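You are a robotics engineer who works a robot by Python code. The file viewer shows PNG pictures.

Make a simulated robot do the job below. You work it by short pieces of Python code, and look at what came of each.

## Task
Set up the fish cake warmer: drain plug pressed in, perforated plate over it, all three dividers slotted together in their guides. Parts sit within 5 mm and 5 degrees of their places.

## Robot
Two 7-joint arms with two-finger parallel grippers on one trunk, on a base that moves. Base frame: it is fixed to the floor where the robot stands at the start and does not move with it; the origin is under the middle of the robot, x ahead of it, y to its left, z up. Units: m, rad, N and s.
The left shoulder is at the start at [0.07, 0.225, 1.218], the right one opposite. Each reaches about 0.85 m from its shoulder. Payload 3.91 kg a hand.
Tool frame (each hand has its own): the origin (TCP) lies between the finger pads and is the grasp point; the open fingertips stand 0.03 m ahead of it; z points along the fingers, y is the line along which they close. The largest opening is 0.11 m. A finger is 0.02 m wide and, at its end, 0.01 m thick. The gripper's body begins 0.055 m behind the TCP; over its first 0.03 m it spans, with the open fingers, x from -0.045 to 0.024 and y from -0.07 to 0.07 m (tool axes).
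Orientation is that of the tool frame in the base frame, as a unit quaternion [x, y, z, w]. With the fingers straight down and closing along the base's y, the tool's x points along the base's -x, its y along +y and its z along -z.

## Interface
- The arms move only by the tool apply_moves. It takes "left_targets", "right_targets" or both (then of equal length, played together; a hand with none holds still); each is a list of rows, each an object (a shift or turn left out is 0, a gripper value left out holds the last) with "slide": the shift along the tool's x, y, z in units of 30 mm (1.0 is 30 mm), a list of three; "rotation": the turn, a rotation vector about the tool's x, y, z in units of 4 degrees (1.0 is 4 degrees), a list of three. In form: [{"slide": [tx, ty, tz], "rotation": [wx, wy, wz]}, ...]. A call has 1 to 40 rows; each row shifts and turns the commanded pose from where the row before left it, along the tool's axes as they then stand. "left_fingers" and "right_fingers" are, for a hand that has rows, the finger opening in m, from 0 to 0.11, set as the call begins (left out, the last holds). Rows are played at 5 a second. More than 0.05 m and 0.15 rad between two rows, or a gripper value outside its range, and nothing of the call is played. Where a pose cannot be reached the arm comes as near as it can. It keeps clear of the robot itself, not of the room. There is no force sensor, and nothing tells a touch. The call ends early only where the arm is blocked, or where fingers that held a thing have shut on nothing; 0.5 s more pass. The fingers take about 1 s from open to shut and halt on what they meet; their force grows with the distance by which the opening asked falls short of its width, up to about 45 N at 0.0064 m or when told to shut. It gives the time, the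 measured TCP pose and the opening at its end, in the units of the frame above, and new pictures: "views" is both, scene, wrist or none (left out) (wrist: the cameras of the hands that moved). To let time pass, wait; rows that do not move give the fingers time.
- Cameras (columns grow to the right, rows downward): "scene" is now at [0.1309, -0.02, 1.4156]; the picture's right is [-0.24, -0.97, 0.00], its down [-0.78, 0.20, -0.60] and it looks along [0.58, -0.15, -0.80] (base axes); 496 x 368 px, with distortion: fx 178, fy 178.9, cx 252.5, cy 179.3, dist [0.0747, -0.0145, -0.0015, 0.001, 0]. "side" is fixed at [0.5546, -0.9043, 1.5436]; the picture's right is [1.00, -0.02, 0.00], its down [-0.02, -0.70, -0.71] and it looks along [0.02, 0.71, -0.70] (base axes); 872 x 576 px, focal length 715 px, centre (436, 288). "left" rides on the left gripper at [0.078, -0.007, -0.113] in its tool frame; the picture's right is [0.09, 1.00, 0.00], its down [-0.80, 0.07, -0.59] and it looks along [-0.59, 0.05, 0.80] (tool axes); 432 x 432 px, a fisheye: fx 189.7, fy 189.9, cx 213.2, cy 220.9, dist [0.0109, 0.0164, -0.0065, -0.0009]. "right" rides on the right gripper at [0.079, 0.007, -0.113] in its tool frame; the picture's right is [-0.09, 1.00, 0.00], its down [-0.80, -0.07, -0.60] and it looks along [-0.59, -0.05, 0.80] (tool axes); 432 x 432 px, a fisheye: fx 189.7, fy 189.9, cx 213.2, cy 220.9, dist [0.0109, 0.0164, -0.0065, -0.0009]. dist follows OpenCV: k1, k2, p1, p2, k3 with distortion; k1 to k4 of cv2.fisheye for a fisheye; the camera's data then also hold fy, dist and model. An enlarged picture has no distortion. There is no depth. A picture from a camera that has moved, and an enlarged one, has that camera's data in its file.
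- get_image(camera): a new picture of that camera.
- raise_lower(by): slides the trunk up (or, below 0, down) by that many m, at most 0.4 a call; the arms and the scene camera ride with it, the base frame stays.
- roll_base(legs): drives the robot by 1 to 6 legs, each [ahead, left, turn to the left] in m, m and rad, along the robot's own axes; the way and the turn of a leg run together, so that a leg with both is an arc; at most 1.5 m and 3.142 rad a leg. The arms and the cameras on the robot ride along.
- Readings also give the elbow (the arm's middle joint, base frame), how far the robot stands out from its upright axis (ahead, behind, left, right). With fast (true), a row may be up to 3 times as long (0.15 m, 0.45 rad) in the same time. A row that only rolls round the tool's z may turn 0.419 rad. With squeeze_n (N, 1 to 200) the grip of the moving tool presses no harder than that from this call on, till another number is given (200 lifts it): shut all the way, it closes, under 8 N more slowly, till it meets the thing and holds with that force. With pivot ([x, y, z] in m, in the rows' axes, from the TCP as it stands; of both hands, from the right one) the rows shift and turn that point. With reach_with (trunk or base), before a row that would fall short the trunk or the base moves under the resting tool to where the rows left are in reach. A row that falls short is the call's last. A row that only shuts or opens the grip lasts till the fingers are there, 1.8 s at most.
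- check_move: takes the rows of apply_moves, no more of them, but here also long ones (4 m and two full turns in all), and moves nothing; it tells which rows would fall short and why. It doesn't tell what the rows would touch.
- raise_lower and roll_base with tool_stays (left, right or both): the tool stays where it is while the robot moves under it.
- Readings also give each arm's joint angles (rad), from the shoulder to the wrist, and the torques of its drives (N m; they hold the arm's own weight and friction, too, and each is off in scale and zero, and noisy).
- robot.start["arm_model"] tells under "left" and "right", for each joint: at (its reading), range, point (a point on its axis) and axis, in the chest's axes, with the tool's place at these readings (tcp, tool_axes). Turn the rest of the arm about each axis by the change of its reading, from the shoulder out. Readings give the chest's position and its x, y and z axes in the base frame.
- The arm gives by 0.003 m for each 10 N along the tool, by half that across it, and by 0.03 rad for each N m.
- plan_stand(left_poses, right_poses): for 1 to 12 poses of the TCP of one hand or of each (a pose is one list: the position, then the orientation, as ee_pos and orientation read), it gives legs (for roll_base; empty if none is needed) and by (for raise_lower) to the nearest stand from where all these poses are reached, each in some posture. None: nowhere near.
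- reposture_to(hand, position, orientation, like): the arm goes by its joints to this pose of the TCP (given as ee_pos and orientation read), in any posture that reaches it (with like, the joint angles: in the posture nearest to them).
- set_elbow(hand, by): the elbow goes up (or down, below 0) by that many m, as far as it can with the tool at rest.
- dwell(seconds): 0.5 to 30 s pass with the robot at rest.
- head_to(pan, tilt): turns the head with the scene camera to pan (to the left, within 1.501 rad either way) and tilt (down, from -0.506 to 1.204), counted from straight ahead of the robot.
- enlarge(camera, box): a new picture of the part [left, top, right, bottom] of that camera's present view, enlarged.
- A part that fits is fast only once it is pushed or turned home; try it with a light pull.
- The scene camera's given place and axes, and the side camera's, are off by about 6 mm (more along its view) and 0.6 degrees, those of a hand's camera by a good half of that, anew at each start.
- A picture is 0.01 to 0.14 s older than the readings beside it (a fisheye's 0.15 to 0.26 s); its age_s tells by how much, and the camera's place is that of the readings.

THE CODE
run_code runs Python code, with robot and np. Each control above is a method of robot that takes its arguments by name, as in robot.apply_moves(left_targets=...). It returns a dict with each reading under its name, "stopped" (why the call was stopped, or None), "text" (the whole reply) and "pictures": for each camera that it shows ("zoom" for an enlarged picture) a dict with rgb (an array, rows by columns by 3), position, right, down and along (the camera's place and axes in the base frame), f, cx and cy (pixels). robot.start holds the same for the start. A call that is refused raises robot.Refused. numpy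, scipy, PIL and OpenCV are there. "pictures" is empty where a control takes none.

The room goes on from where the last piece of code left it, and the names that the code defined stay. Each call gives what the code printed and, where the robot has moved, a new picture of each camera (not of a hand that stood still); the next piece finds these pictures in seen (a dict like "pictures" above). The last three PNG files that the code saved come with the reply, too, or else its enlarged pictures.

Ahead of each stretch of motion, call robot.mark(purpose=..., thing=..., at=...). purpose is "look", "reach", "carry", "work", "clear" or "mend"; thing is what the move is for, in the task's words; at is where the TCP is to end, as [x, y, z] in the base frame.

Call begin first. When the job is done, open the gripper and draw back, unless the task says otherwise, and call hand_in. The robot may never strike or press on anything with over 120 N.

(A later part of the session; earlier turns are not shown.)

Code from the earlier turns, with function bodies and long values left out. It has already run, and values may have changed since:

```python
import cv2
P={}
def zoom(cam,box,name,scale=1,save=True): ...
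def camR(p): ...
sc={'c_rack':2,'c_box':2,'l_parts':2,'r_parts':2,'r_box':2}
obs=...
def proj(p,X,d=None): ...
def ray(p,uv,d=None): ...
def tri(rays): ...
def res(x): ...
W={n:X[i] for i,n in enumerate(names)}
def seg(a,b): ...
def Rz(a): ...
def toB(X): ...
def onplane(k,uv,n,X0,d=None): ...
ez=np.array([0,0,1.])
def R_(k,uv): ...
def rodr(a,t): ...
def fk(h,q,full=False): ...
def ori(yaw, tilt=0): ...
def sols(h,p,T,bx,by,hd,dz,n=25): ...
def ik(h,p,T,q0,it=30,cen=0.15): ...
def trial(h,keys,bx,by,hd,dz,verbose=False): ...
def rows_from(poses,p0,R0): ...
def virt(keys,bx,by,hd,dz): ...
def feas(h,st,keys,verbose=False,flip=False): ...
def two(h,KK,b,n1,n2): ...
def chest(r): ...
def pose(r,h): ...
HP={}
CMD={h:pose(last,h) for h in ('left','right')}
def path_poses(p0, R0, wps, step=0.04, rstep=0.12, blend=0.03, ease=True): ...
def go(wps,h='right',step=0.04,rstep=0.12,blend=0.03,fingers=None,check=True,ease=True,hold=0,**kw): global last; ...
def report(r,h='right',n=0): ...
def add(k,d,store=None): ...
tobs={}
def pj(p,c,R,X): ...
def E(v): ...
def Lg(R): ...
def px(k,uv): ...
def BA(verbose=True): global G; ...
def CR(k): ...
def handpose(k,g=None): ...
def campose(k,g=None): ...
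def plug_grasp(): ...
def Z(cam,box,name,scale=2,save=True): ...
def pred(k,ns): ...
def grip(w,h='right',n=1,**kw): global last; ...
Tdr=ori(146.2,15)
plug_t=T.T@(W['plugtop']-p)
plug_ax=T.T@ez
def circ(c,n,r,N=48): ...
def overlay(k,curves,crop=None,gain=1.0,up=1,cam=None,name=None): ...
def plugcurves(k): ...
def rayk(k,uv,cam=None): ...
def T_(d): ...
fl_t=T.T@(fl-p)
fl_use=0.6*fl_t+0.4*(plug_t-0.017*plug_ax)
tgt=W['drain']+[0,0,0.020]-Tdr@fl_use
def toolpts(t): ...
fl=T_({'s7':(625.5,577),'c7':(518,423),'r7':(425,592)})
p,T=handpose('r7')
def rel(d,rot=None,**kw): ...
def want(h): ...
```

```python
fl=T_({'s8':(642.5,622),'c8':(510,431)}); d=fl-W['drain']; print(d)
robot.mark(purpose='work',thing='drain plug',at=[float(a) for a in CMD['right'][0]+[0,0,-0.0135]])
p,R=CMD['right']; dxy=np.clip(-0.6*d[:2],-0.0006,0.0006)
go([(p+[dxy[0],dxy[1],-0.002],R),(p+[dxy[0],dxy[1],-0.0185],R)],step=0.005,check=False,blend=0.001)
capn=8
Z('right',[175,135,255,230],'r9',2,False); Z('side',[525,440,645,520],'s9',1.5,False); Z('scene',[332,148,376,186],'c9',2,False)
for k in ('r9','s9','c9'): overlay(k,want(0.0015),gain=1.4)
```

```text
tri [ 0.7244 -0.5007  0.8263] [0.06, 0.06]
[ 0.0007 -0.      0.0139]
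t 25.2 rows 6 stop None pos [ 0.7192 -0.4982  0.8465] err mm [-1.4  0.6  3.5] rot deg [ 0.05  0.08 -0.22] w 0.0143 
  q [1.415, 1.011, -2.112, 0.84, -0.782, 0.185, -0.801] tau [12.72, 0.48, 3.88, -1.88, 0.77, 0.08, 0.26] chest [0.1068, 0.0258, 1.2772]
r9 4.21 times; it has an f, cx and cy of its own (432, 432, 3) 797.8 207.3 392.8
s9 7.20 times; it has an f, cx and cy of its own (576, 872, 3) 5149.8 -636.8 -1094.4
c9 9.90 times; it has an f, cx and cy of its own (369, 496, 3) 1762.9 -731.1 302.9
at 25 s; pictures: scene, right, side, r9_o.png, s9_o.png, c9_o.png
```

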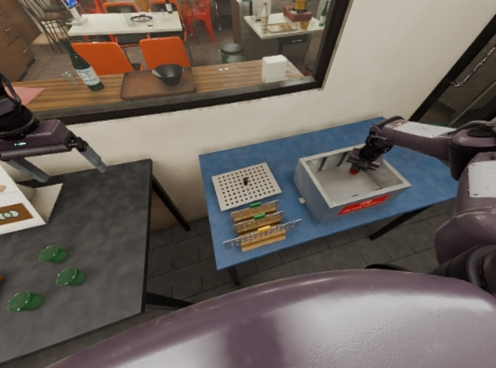

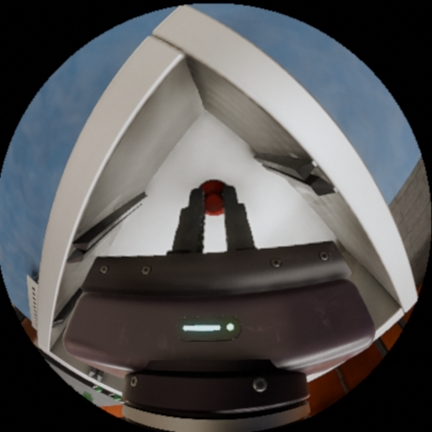

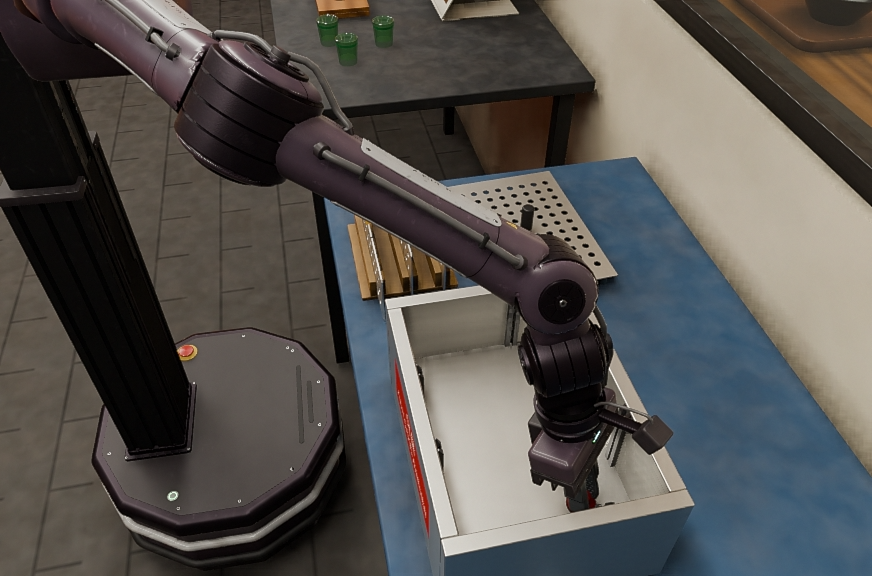

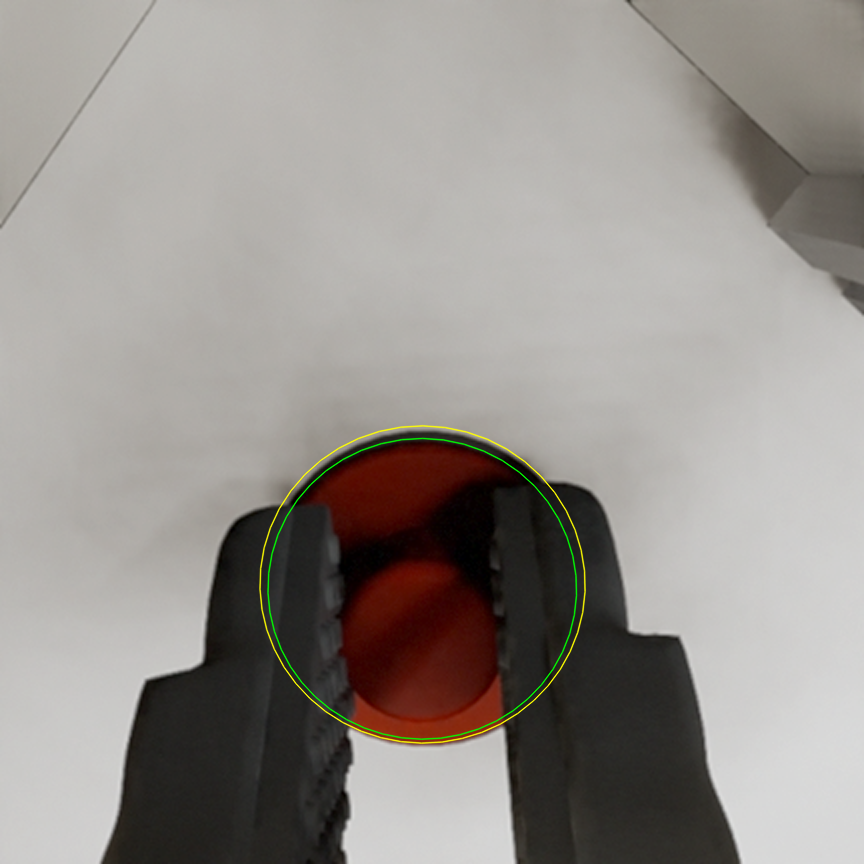

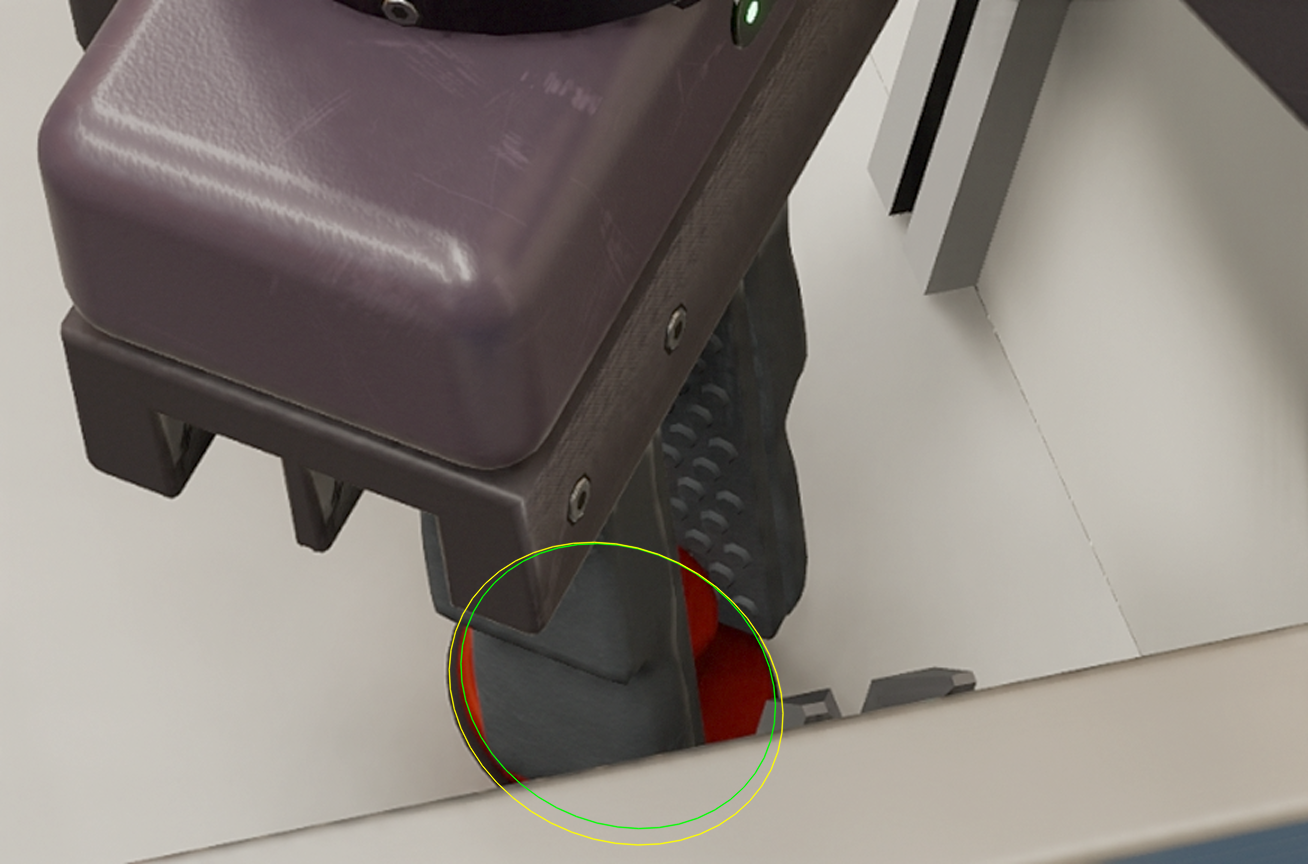

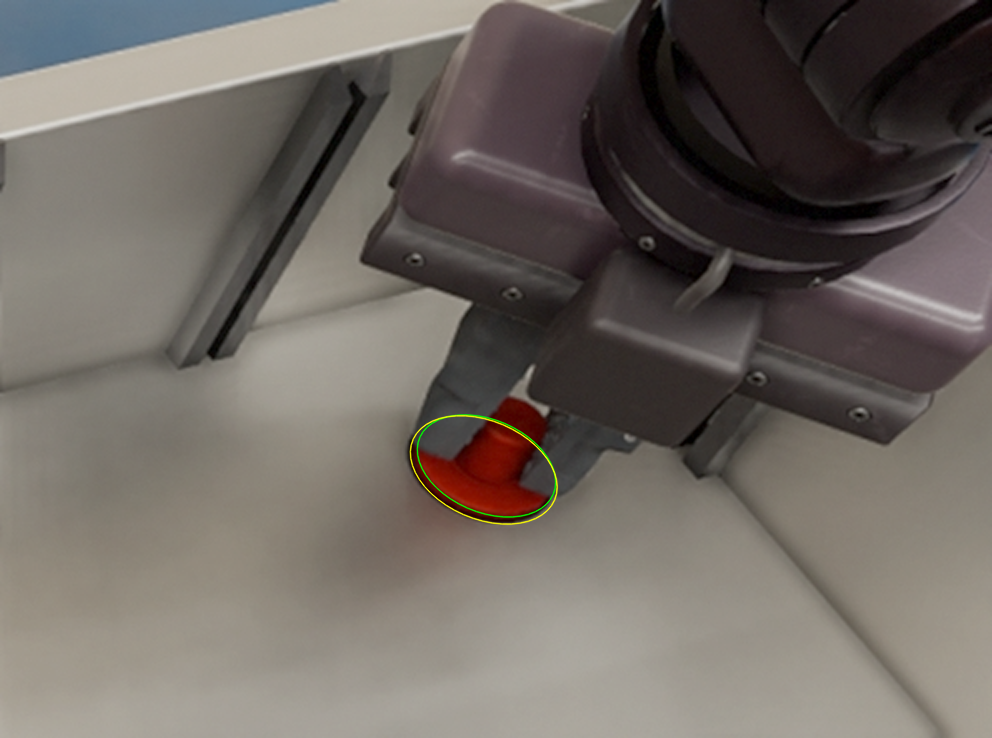

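```python
rel([0,0,-0.005],step=0.005,check=False)
capn=9
Z('right',[175,135,255,230],'r10',2,False); Z('side',[525,440,645,520],'s10',1.5,False); Z('scene',[332,148,376,186],'c10',2,False)
def shift(k1,k2,box):
    s=sc[k1]; x0,y0,x1,y1=[int(b/s) for b in box]
    a=P[k1]['rgb'][y0:y1,x0:x1].astype('float32'); m=cv2.matchTemplate(P[k2]['rgb'].astype('float32'),a,cv2.TM_CCOEFF_NORMED)
    y,x=np.unravel_index(m.argmax(),m.shape)
    f=lambda l,c,r:0.5*(l-r)/(l-2*c+r)
    return np.array([x-x0+f(*m[y,x-1:x+2]),y-y0+f(*m[y-1:y+2,x])])*s,float(m.max())
print('finger',shift('s9','s10',(690,560,800,650)),'screw',shift('s9','s10',(555,470,605,530)))
print('scene hand',shift('c9','c10',(480,390,560,480)),'static',shift('c9','c10',(160,300,270,380)))
for k in ('r10','s10','c10'): overlay(k,want(0.0015),gain=1.4)
```

```text
t 25.9 rows 3 stop None pos [ 0.7191 -0.4981  0.8465] err mm [-1.5  0.7  8.5] rot deg [-0.11 -0.11 -0.33] w 0.0143 
  q [1.408, 1.005, -2.11, 0.831, -0.777, 0.187, -0.799] tau [8.1, -1.21, 2.35, -0.22, 0.68, 0.43, 0.31] chest [0.1049, 0.0264, 1.2787]
r10 4.21 times; it has an f, cx and cy of its own (432, 432, 3) 797.8 207.3 392.8
s10 7.20 times; it has an f, cx and cy of its own (576, 872, 3) 5149.8 -636.8 -1094.4
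c10 9.90 times; it has an f, cx and cy of its own (369, 496, 3) 1762.9 -731.1 302.9
finger (array([0.2962, 0.2127]), 0.9967935681343079) screw (array([-4.5555, -1.6108]), 0.9158952236175537)
scene hand (array([-1.754 ,  0.9586]), 0.9666963219642639) static (array([-0.2282,  0.1551]), 0.9968085289001465)
at 26 s; pictures: scene, side, r10_o.png, s10_o.png, c10_o.png
```

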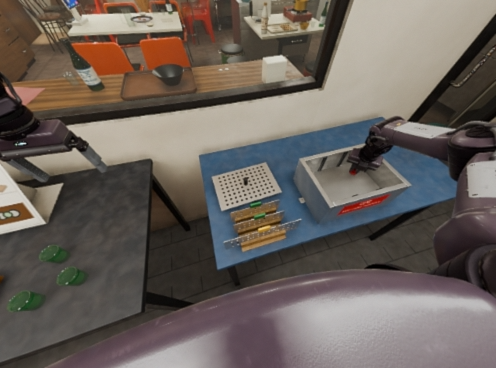

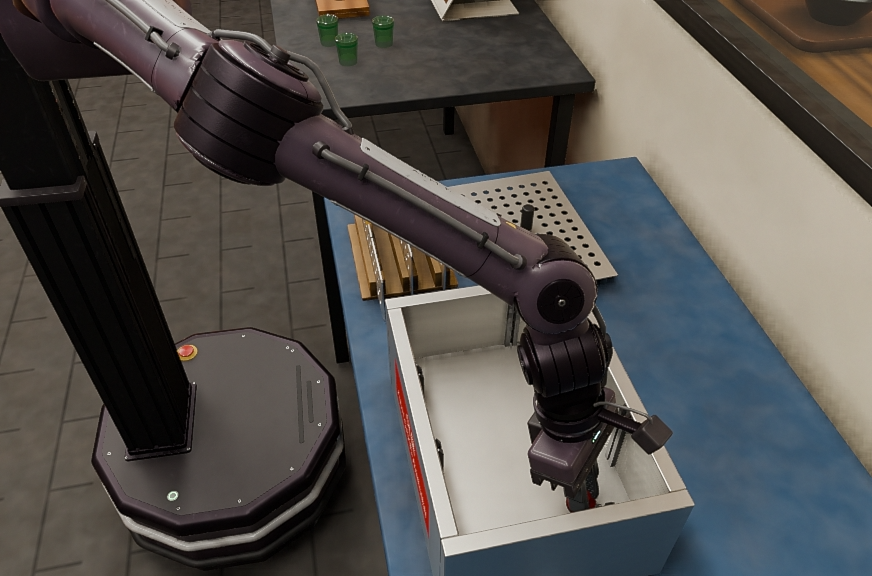

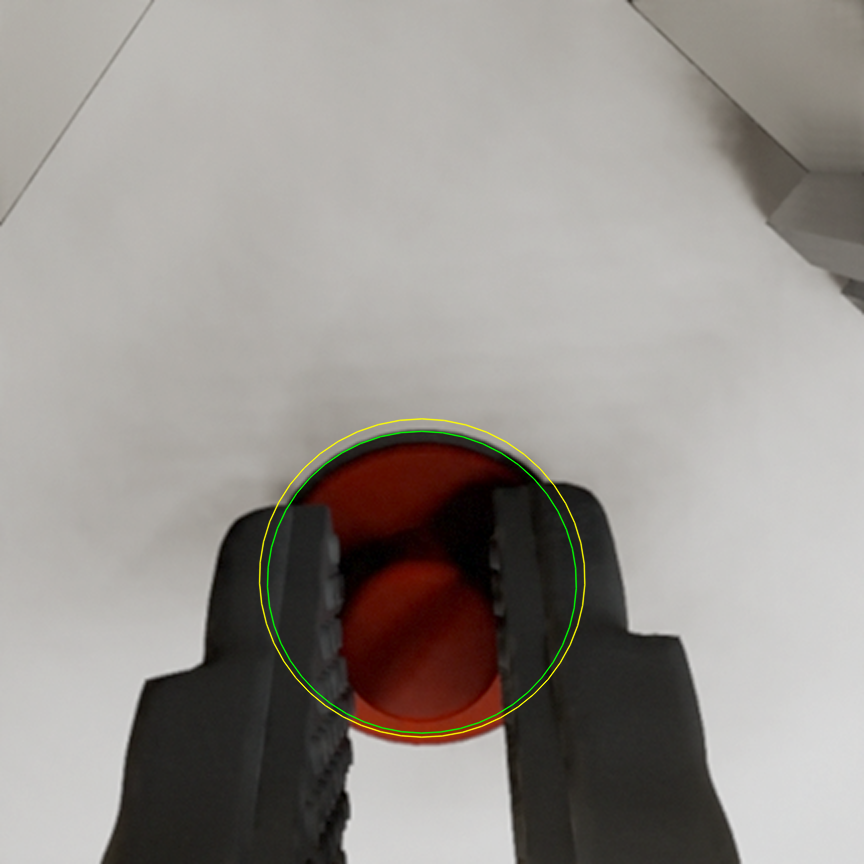

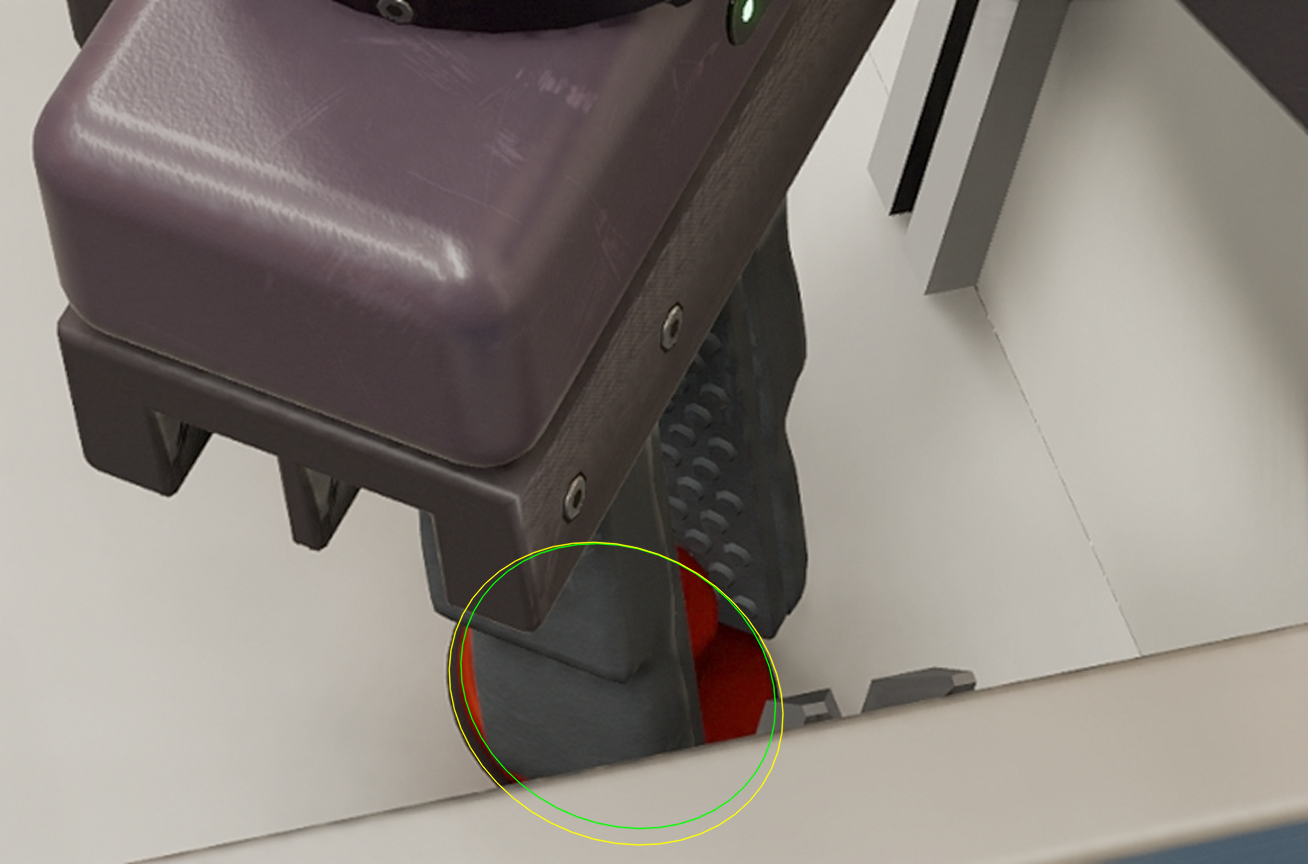

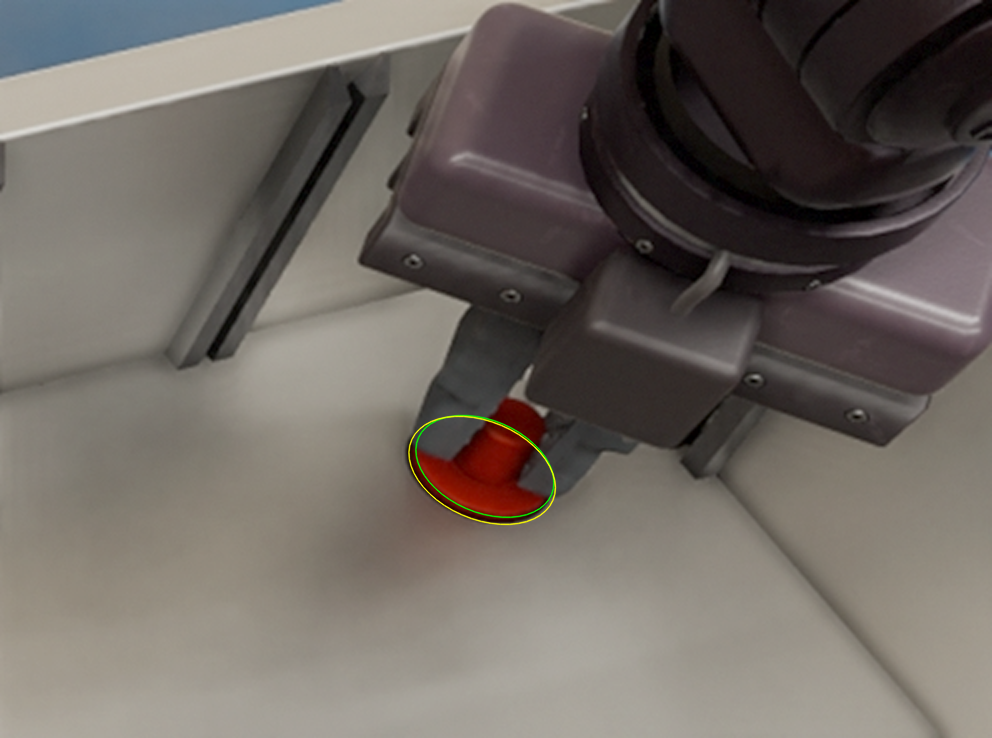

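```python
rel([-0.0006,0.0003,0.0085+0.0025],step=0.006,check=False)
capn=10
Z('right',[175,135,255,230],'r11',2,False); Z('side',[525,440,645,520],'s11',1.5,False); Z('scene',[332,148,376,186],'c11',2,False)
print('finger',shift('s10','s11',(690,560,800,650)),'screw',shift('s10','s11',(550,470,600,530)))
print('scene hand',shift('c10','c11',(480,390,560,480)),'static',shift('c10','c11',(160,300,270,380)))
for k in ('s11','c11'): overlay(k,want(0.0015),gain=1.4)
```

```text
t 27.0 rows 4 stop None pos [ 0.7192 -0.4981  0.8465] err mm [-0.8  0.4 -2.5] rot deg [-0.1   0.01 -0.23] w 0.0143 
  q [1.424, 1.025, -2.108, 0.864, -0.785, 0.166, -0.801] tau [18.38, 0.85, 6.24, -3.16, 1.03, -0.04, 0.15] chest [0.1086, 0.0238, 1.2775]
r11 4.21 times; it has an f, cx and cy of its own (432, 432, 3) 797.8 207.3 392.8
s11 7.20 times; it has an f, cx and cy of its own (576, 872, 3) 5149.8 -636.8 -1094.4
c11 9.90 times; it has an f, cx and cy of its own (369, 496, 3) 1762.9 -731.1 302.9
finger (array([0.5107, 0.4635]), 0.9939869046211243) screw (array([  99.0121, -168.4804]), 0.8962650299072266)
scene hand (array([ 4.5628, -1.2417]), 0.9656310677528381) static (array([ 3.696, -2.053]), 0.995674192905426)
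at 27 s; pictures: scene, side, s11_o.png, c11_o.png
```

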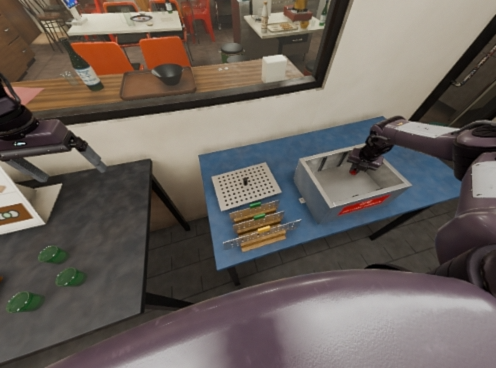

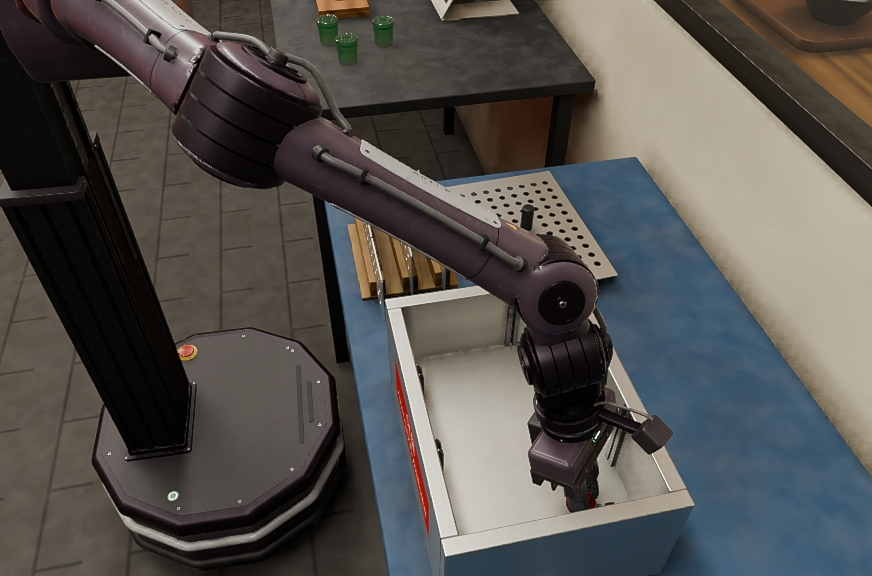

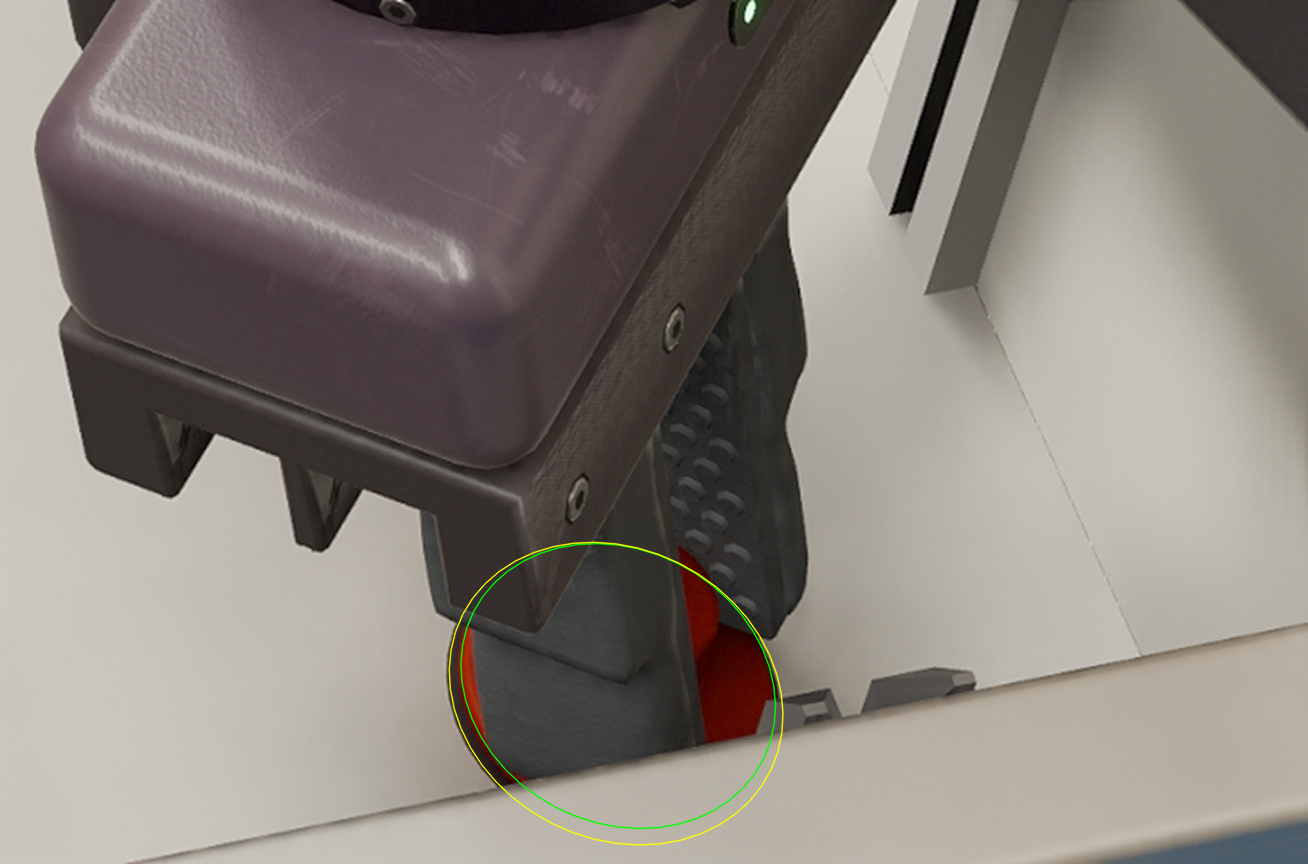

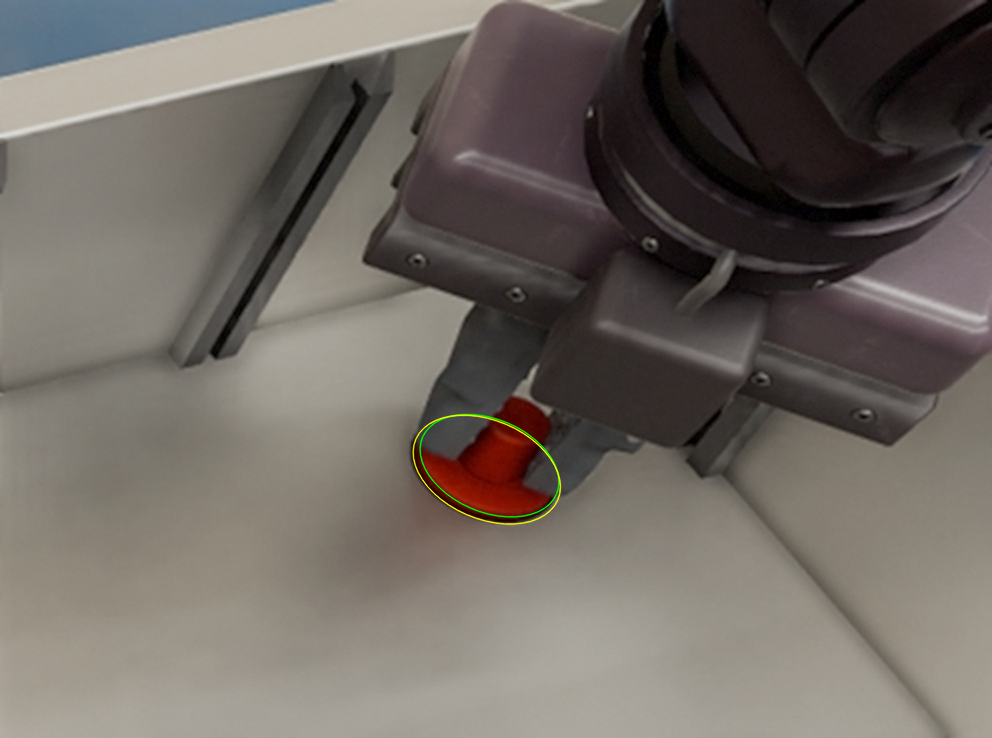

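```python
p,R=CMD['right']
robot.mark(purpose='clear',thing='drain plug',at=[float(p[0]),float(p[1]),0.97])
grip(0.04)
Tp=ori(104.3)
pc=(W['PNL']+W['PNR']+W['PFL']+W['PFR'])/4; print(pc,W['knobtop'])
gp=np.r_[(pc[:2]+W['knobtop'][:2])/2,pc[2]+0.035]
robot.mark(purpose='reach',thing='perforated plate',at=[float(a) for a in gp])
go([([p[0]-0.01,p[1]+0.007,0.985],R),([gp[0],gp[1]-0.12,0.975],Tp),([gp[0],gp[1],0.90],Tp),(gp,Tp)],blend=0.05,step=0.045)
capn=11
Z('right',[125,95,305,245],'r12'); Z('side',[470,130,590,240],'s12',1.5); Z('scene',[205,150,290,215],'c12')
pred('r12','knobtop PNR PFR'); pred('s12','S1 S2 S3 S4 LED knobtop')
```

```text
t 28.2 rows 0 stop None pos [ 0.7199 -0.4978  0.8494] err mm [-0.1  0.7  0.4] rot deg [ 0.05  0.08 -0.22] w 0.0406 
  q [1.426, 1.021, -2.108, 0.859, -0.789, 0.171, -0.803] tau [14.8, 2.16, 3.96, -2.81, 0.37, -0.35, 0.16] chest [0.1077, 0.0243, 1.2781]
[0.7189 0.0079 0.7876] [0.7181 0.0078 0.8288]
t 33.1 rows 19 stop None pos [0.7187 0.0078 0.8233] err mm [ 0.2 -0.   0.7] rot deg [-0.07 -0.09  0.08] w 0.0406 
  q [1.389, 0.066, -2.084, 0.691, -1.077, 0.264, 0.648] tau [21.21, -1.4, 3.0, -2.67, -0.04, 0.0, 0.13] chest [0.1092, 0.029, 1.2759]
r12 1.88 times; it has an f, cx and cy of its own (432, 432, 3) 356.3 210.7 342.7
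s12 5.24 times; it has an f, cx and cy of its own (576, 872, 3) 3745.3 -56.2 827.3
c12 5.72 times; it has an f, cx and cy of its own (369, 496, 3) 1017.6 276.2 165.9
r12 {'knobtop': [428.0, 681.0], 'PNR': [1207.0, -692.0], 'PFR': [-479.0, -400.0]}
s12 {'S1': [488.0, 471.0], 'S2': [590.0, 454.0], 'S3': [833.0, 413.0], 'S4': [933.0, 396.0], 'LED': [696.0, 340.0], 'knobtop': [637.0, 615.0]}
at 33 s; pictures: scene, right, side, r12.png, s12.png, c12.png
```

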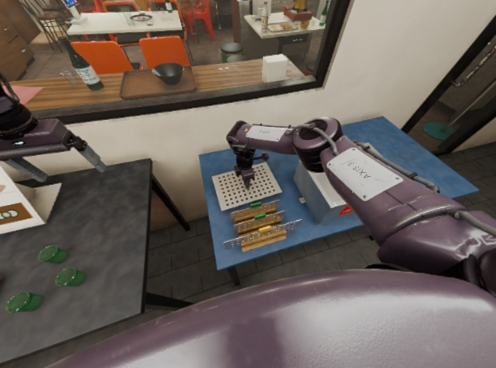

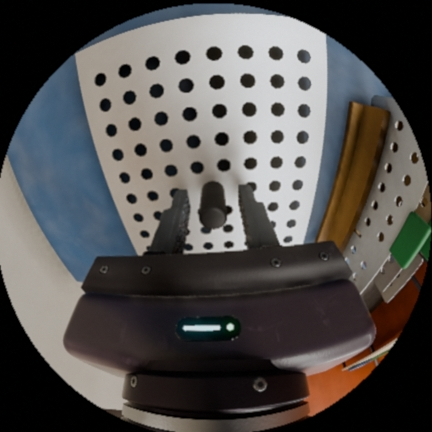

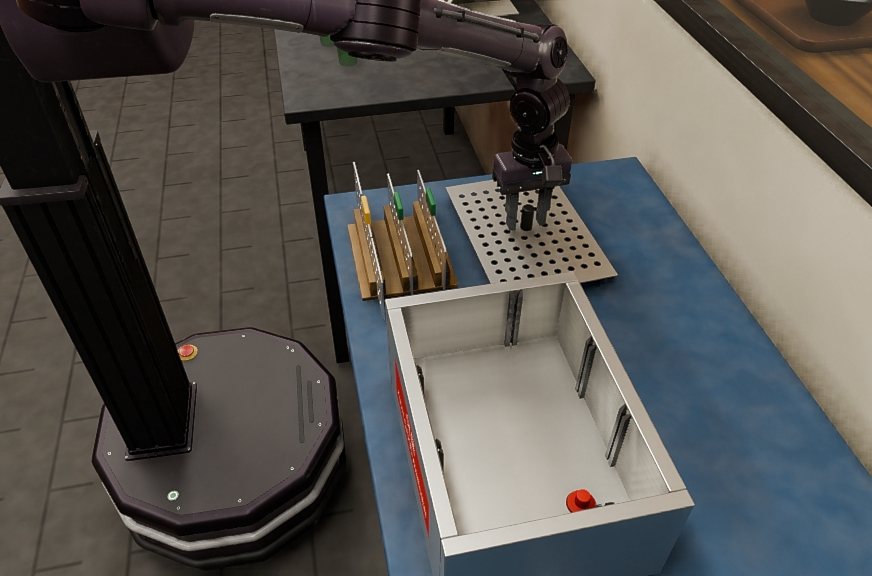

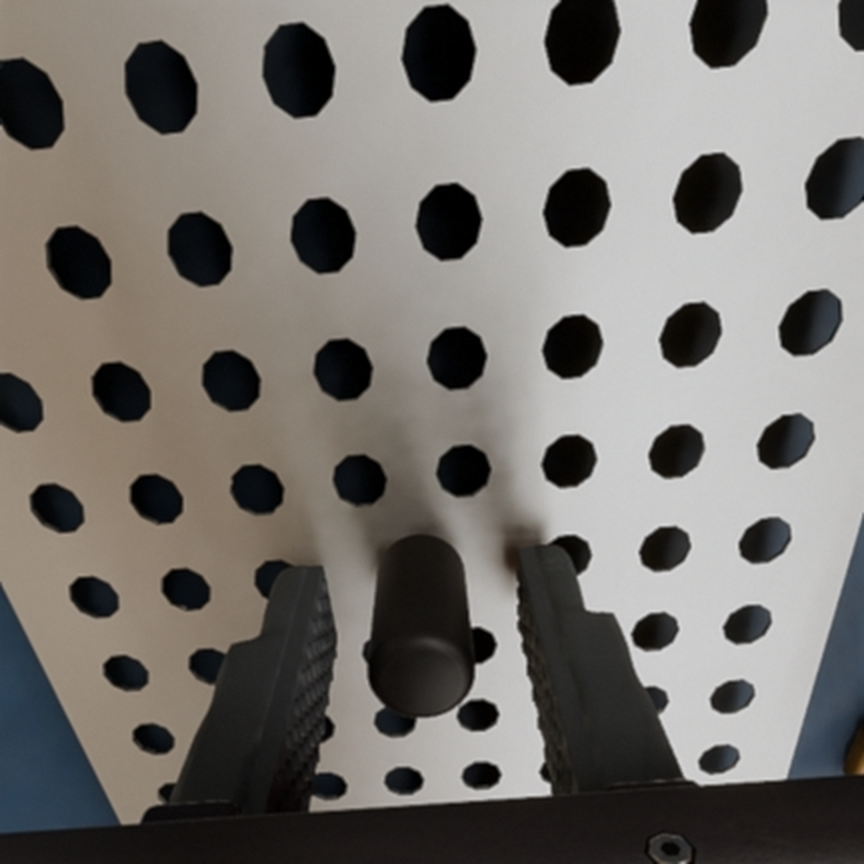

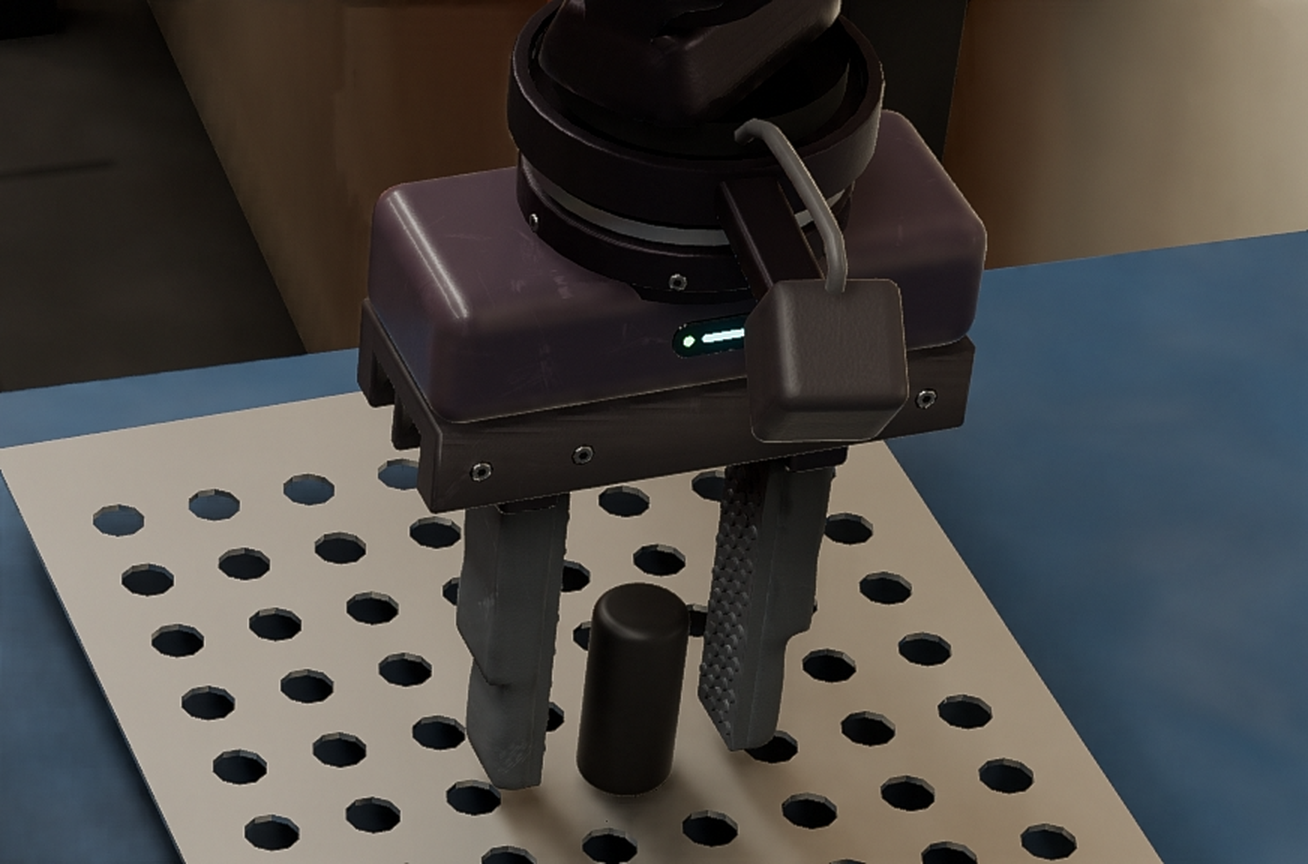

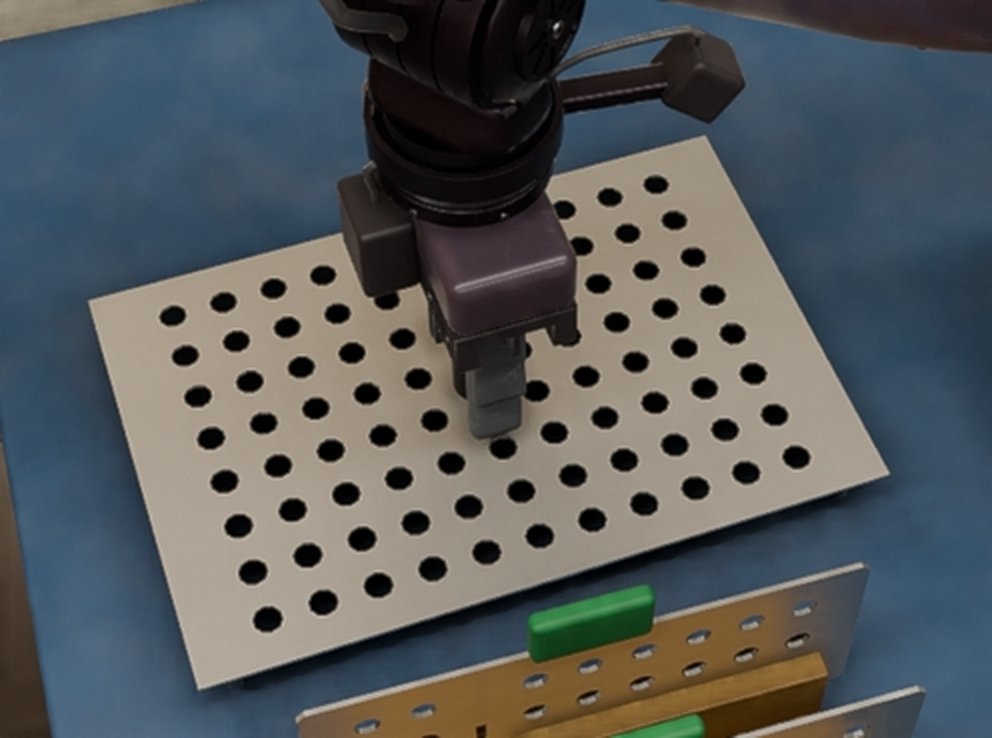

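```python
add('s12',{'S1':(481,471),'S2':(583,454.5),'S4':(926,398.5),'LED':(689,341)},tobs)
add('c12',{'PFL':(88,301),'PFR':(706,135),'PNR':(889,474),'PNL':(198,689)})
add('r12',{'h1':(463.5,470.5),'h2':(359.5,480),'h3':(786,441),'h4':(57,508),'h5':(719,758.5),'h6':(153,738)})
add('c12',{'h1':(586,376),'h3':(644,503.5),'h5':(433,568.5),'h6':(322.5,274)})
obs['h6'].pop('c12'); obs.pop('knobtop')
# identify these holes in the side picture by projection
def onpl(k,uv,n,X0,cam=None):
    c,v=rayk(k,uv,cam); return c+v*np.dot(n,X0-c)/np.dot(n,v)
def blobs(k,thr=0.55,amin=15):
    g=P[k]['rgb'][:,:,0].astype('float32'); bg=cv2.morphologyEx(g,cv2.MORPH_CLOSE,np.ones((45,45),np.uint8))
    n,lab,st,ce=cv2.connectedComponentsWithStats((g<thr*bg).astype('uint8'))
    return np.array([ce[i] for i in range(1,n) if amin<st[i,4]<3000 and st[i,4]>0.55*st[i,2]*st[i,3]])
for h in ('h1','h2','h3','h4','h5','h6'):
    W[h]=onpl('r12',obs[h]['r12'],ez,pc); print(h,Rz(np.radians(14.3)).T@(W[h]-pc))
pred('s_plate','h1 h2 h3 h4 h5 h6') if sc.setdefault('s_plate',1) and HP.setdefault('s_plate',HP['r_box']) else 0
pred('c12','h1 h2 h3 h4 h5 h6')
Z('side',[545,465,625,520],'s_plugin',1)
grip(0.0)
```

```text
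h1 [-0.0109 -0.024   0.    ]
h2 [ 0.0113 -0.024   0.    ]
h3 [-0.0776 -0.024   0.    ]
h4 [ 0.078  -0.0239  0.    ]
h5 [-0.0775  0.0648  0.    ]
h6 [0.078  0.0426 0.    ]
s_plate {'h1': [403.0, 334.0], 'h2': [458.0, 325.0], 'h3': [236.0, 365.0], 'h4': [621.0, 295.0], 'h5': [166.0, 222.0], 'h6': [555.0, 192.0]}
c12 {'h1': [541.0, 389.0], 'h2': [524.0, 348.0], 'h3': [598.0, 519.0], 'h4': [473.0, 232.0], 'h5': [383.0, 584.0], 'h6': [327.0, 272.0]}
s_plugin 10.47 times; it has an f, cx and cy of its own (576, 872, 3) 7490.7 -1124.4 -1853.7
t 34.1 rows 0 stop None pos [0.7181 0.0084 0.8208] err mm [-0.4  0.6 -1.8] rot deg [-0.16 -0.02  0.08] w 0.0192 
  q [1.388, 0.063, -2.086, 0.686, -1.077, 0.265, 0.646] tau [20.2, -1.34, 3.33, -2.64, -0.13, -0.01, 0.21] chest [0.1094, 0.0292, 1.2759]
at 34 s; pictures: scene, right, side, s_plugin.png
```

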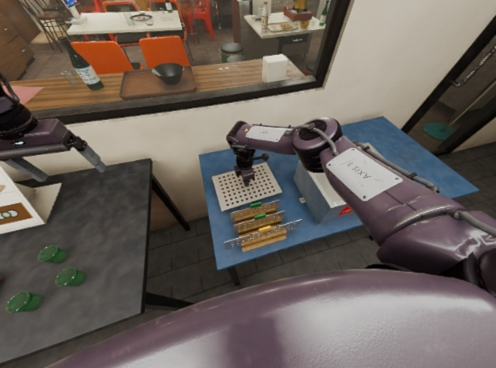

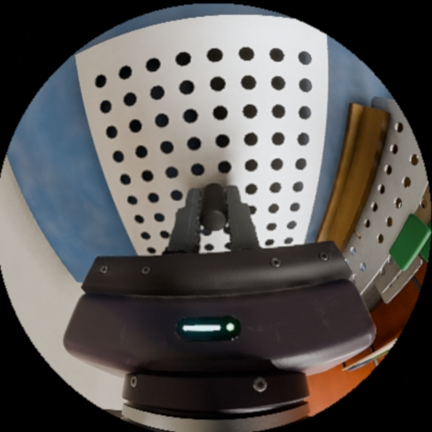

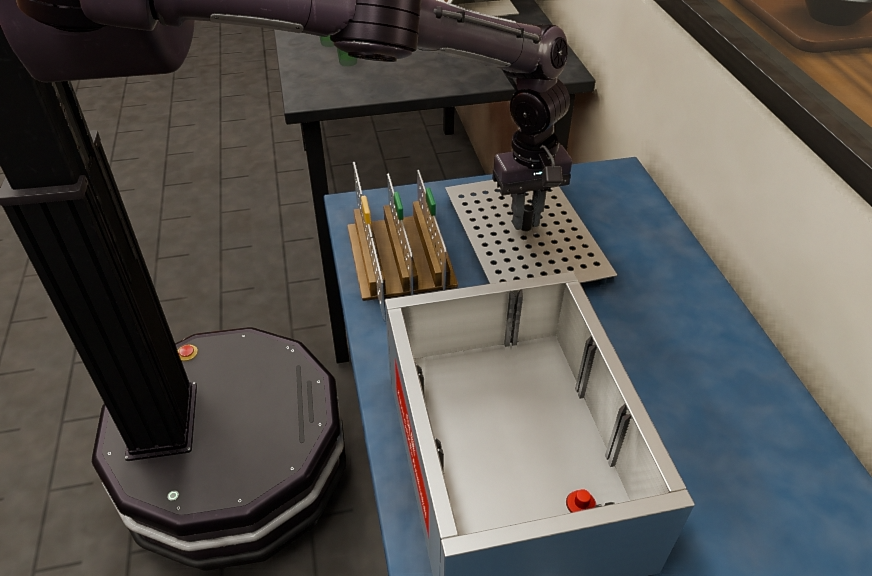

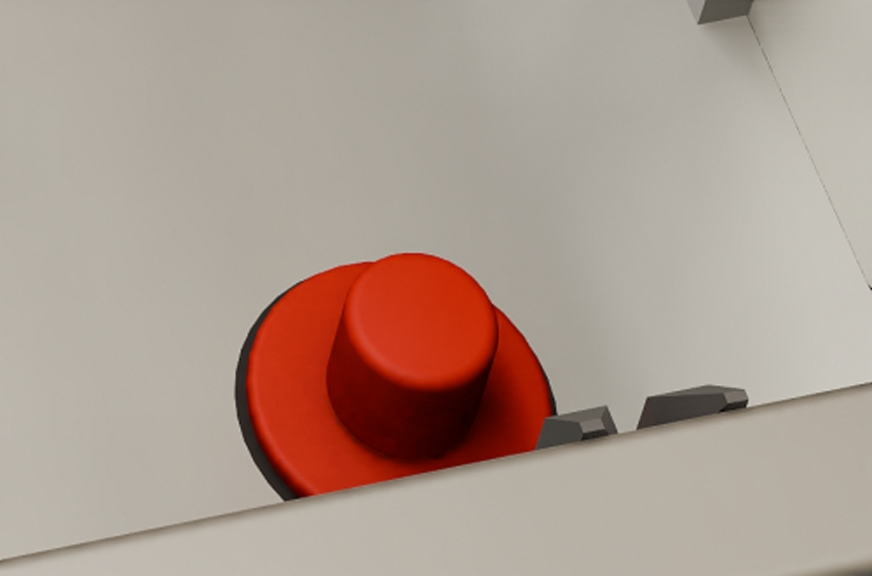

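```python
add('c12',{'h1':(536,390),'h3':(592,519),'h5':(378,585),'h6':(322.5,274)})
add('s_plate',{'h1':(401,331),'h2':(455,321),'h3':(235.5,361),'h4':(617,293.5),'h5':(166,219.5),'h6':(551,191)})
obs.pop('jFR')
add('s_g2',{'g1':(798,718),'g2':(845,813)}); add('c6b',{'g1':(183,231),'g2':(231,219),'g3':(692,302),'g4':(732,341)}); add('s_g3',{'g3':(595,662),'g4':(472,690)}); add('r6b',{'g4':(825,40)})
for k in P: HP.setdefault(k,HP['r_box']); sc.setdefault(k,1)
BA()
Bc=(W['BNL']+W['BFL']+W['BNR']+W['BFR'])/4
d1=W['BNL']-W['BNR']+W['BFL']-W['BFR']; d2=W['BFL']-W['BNL']+W['BFR']-W['BNR']
Byaw=(2*(np.arctan2(d1[1],d1[0])-np.pi/2)+np.arctan2(d2[1],d2[0]))/3; eu=Rz(Byaw)[:,0];ev=Rz(Byaw)[:,1]; print(Bc,np.degrees(Byaw))
for n in ('g1','g2','g3','g4','drain','BNL','BFL','BNR','BFR'): print(n,toB(W[n]))
Fl=Bc-ez*0.10
for k,uvs in {'s_g1':[(370,690),(411,684),(439,679),(480,673),(855,582)],'s_g2':[(336,581),(353,614),(362,637),(378,671),(417,665)],'s_g3':[(515,234),(534,272),(545,299),(564,339),(608,332)]}.items():
    for uv in uvs: print(k,uv,toB(onpl(k,uv,ez,Fl)))
for k,uv in [('s_g1',(420,150)),('s_g1',(523,134)),('s_g2',(490,99)),('s_g2',(530,181))]: print(k,uv,toB(onpl(k,uv,ez,Bc)))
for a,b in [('Ll','Lr'),('Al','Ar'),('Bl','Br'),('PNL','PNR'),('PFL','PFR'),('PFL','PNL'),('PFR','PNR')]: seg(a,b)
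```

```text
out Ll r3a [-2.1 -0.2]
  out Al l_parts [-1.4  2.6]
  out Br r_parts [-2.   0.5]
cost 103.04517983329703 n 350
{'s': array([-0.0007, -0.0009,  0.0078,  0.0031, -0.0039, -0.0076]), 'c': array([ 0.0018,  0.0026, -0.0038,  0.002 ,  0.0049,  0.0012]), 'l': array([-0.0017,  0.0001, -0.    , -0.    , -0.0013,  0.0026]), 'r': array([ 0.0004, -0.001 ,  0.0013, -0.0023, -0.0006,  0.0053]), 'n': array([-0.0005, -0.    ,  0.    ,  0.0006,  0.0004,  0.0004])} [ 0.0236  0.0459  0.0252 -0.0668  0.0251  0.0065 -0.0908  0.0092  0.056   0.0273]
0 [-0.1 -0.4 -0.1  0.3 -0.3  1.1 -0.2  0.3  0.2  0.5  0.8 -0. ]
1 [ 0.   0.2  0.3  0.2 -1.  -1.7 -0.1 -0.  -0.1  0.1  0.2 -0.2]
2 [-0.2  0.3  0.5  0.2 -1.4  0.3 -0.   0.  -0.   0.  -0.  -0. ]
3 [ 0.2  0.1 -1.9 -0.3  1.5 -0.7  0.  -0.   0.1 -0.2  0.1  0. ]
4 [ 0.2  0.2 -0.1 -0.2  0.5 -0.5  0.   0.   0.  -0.   0.   0. ]
5 [ 0.3 -0.6  0.7 -2.3 -0.4 -0.1  0.  -0.1 -0.2  0.4 -0.2  0.8]
6 [ 0.1  0.5 -0.  -1.2 -0.2 -0.1 -0.  -0.  -0.  -0.   0.3 -0. ]
11 [-0.7  0.8 -0.4  1.4  0.5 -1.7  0.1 -0.  -0.   0.2  0.8 -0.1]
BNL [ 0.5039 -0.2778  0.9111]
BFL [ 0.7437 -0.2306  0.9112]
BNR [ 0.569  -0.6049  0.9111]
BFR [ 0.8097 -0.5572  0.911 ]
Ll [0.4358 0.1029 0.8534]
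Lr [ 0.4932 -0.1842  0.8531]
Al [0.4935 0.069  0.8532]
Ar [ 0.5334 -0.1312  0.853 ]
Bl [0.5424 0.0788 0.8531]
Br [ 0.5825 -0.1211  0.8531]
PNL [0.5899 0.1213 0.7872]
PNR [ 0.6604 -0.1543  0.7873]
PFL [0.7781 0.1691 0.7872]
PFR [ 0.8484 -0.1065  0.7872]
plugtop [0.4964 0.1183 0.7922]
drain [ 0.7242 -0.5011  0.8119]
bolt [ 0.62   -0.2419  0.7679]
jNR [ 0.5656 -0.5885  0.9112]
h1 [ 0.7138 -0.0175  0.7878]
h2 [ 0.735  -0.0127  0.7886]
h3 [ 0.6498 -0.0339  0.7879]
h4 [0.7993 0.0041 0.7876]
h5 [0.6279 0.0517 0.7876]
h6 [0.7833 0.0689 0.787 ]
g1 [ 0.7675 -0.4392  0.9115]
g2 [ 0.7703 -0.4528  0.9116]
g3 [ 0.7323 -0.5543  0.9107]
g4 [ 0.7186 -0.5571  0.9108]
[ 0.6566 -0.4176  0.9111] 11.283021403596438
g1 [ 0.1046 -0.0429  0.0004]
g2 [ 0.1046 -0.0568  0.0005]
g3 [ 0.0475 -0.1489 -0.0004]
g4 [ 0.0335 -0.1489 -0.0003]
drain [ 0.0499 -0.0951 -0.0992]
BNL [-0.1224  0.167   0.    ]
BFL [0.1221 0.1664 0.0001]
BNR [-0.1225 -0.1665  0.    ]
BFR [ 0.1228 -0.1668 -0.0001]
s_g1 (370, 690) [ 0.0321  0.1447 -0.1   ]
s_g1 (411, 684) [ 0.038   0.1446 -0.1   ]
s_g1 (439, 679) [ 0.0421  0.1446 -0.1   ]
s_g1 (480, 673) [ 0.0481  0.1445 -0.1   ]
s_g1 (855, 582) [ 0.1051  0.1497 -0.1   ]
s_g2 (336, 581) [ 0.099   0.0583 -0.1   ]
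s_g2 (353, 614) [ 0.0993  0.0524 -0.1   ]
s_g2 (362, 637) [ 0.0991  0.0484 -0.1   ]
s_g2 (378, 671) [ 0.0992  0.0424 -0.1   ]
s_g2 (417, 665) [ 0.1049  0.0422 -0.1   ]
s_g3 (515, 234) [ 0.0989 -0.042  -0.1   ]
s_g3 (534, 272) [ 0.0992 -0.0478 -0.1   ]
s_g3 (545, 299) [ 0.0991 -0.0518 -0.1   ]
s_g3 (564, 339) [ 0.0992 -0.0578 -0.1   ]
s_g3 (608, 332) [ 0.1051 -0.058  -0.1   ]
s_g1 (420, 150) [0.0333 0.1507 0.    ]
s_g1 (523, 134) [0.0473 0.1507 0.    ]
s_g2 (490, 99) [0.1052 0.0579 0.    ]
s_g2 (530, 181) [0.1051 0.0436 0.    ]
Ll Lr len 0.2928 ang 101.29 mid [ 0.4645 -0.0407  0.8532]
Al Ar len 0.2041 ang 101.28 mid [ 0.5134 -0.0311  0.8531]
Bl Br len 0.2038 ang 101.34 mid [ 0.5625 -0.0212  0.8531]
PNL PNR len 0.2845 ang 104.34 mid [ 0.6252 -0.0165  0.7872]
PFL PFR len 0.2844 ang 104.3 mid [0.8132 0.0313 0.7872]
PFL PNL len 0.1941 ang 14.27 mid [0.684  0.1452 0.7872]
PFR PNR len 0.194 ang 14.27 mid [ 0.7544 -0.1304  0.7872]
at 34 s; pictures: none, as the robot has not moved
```

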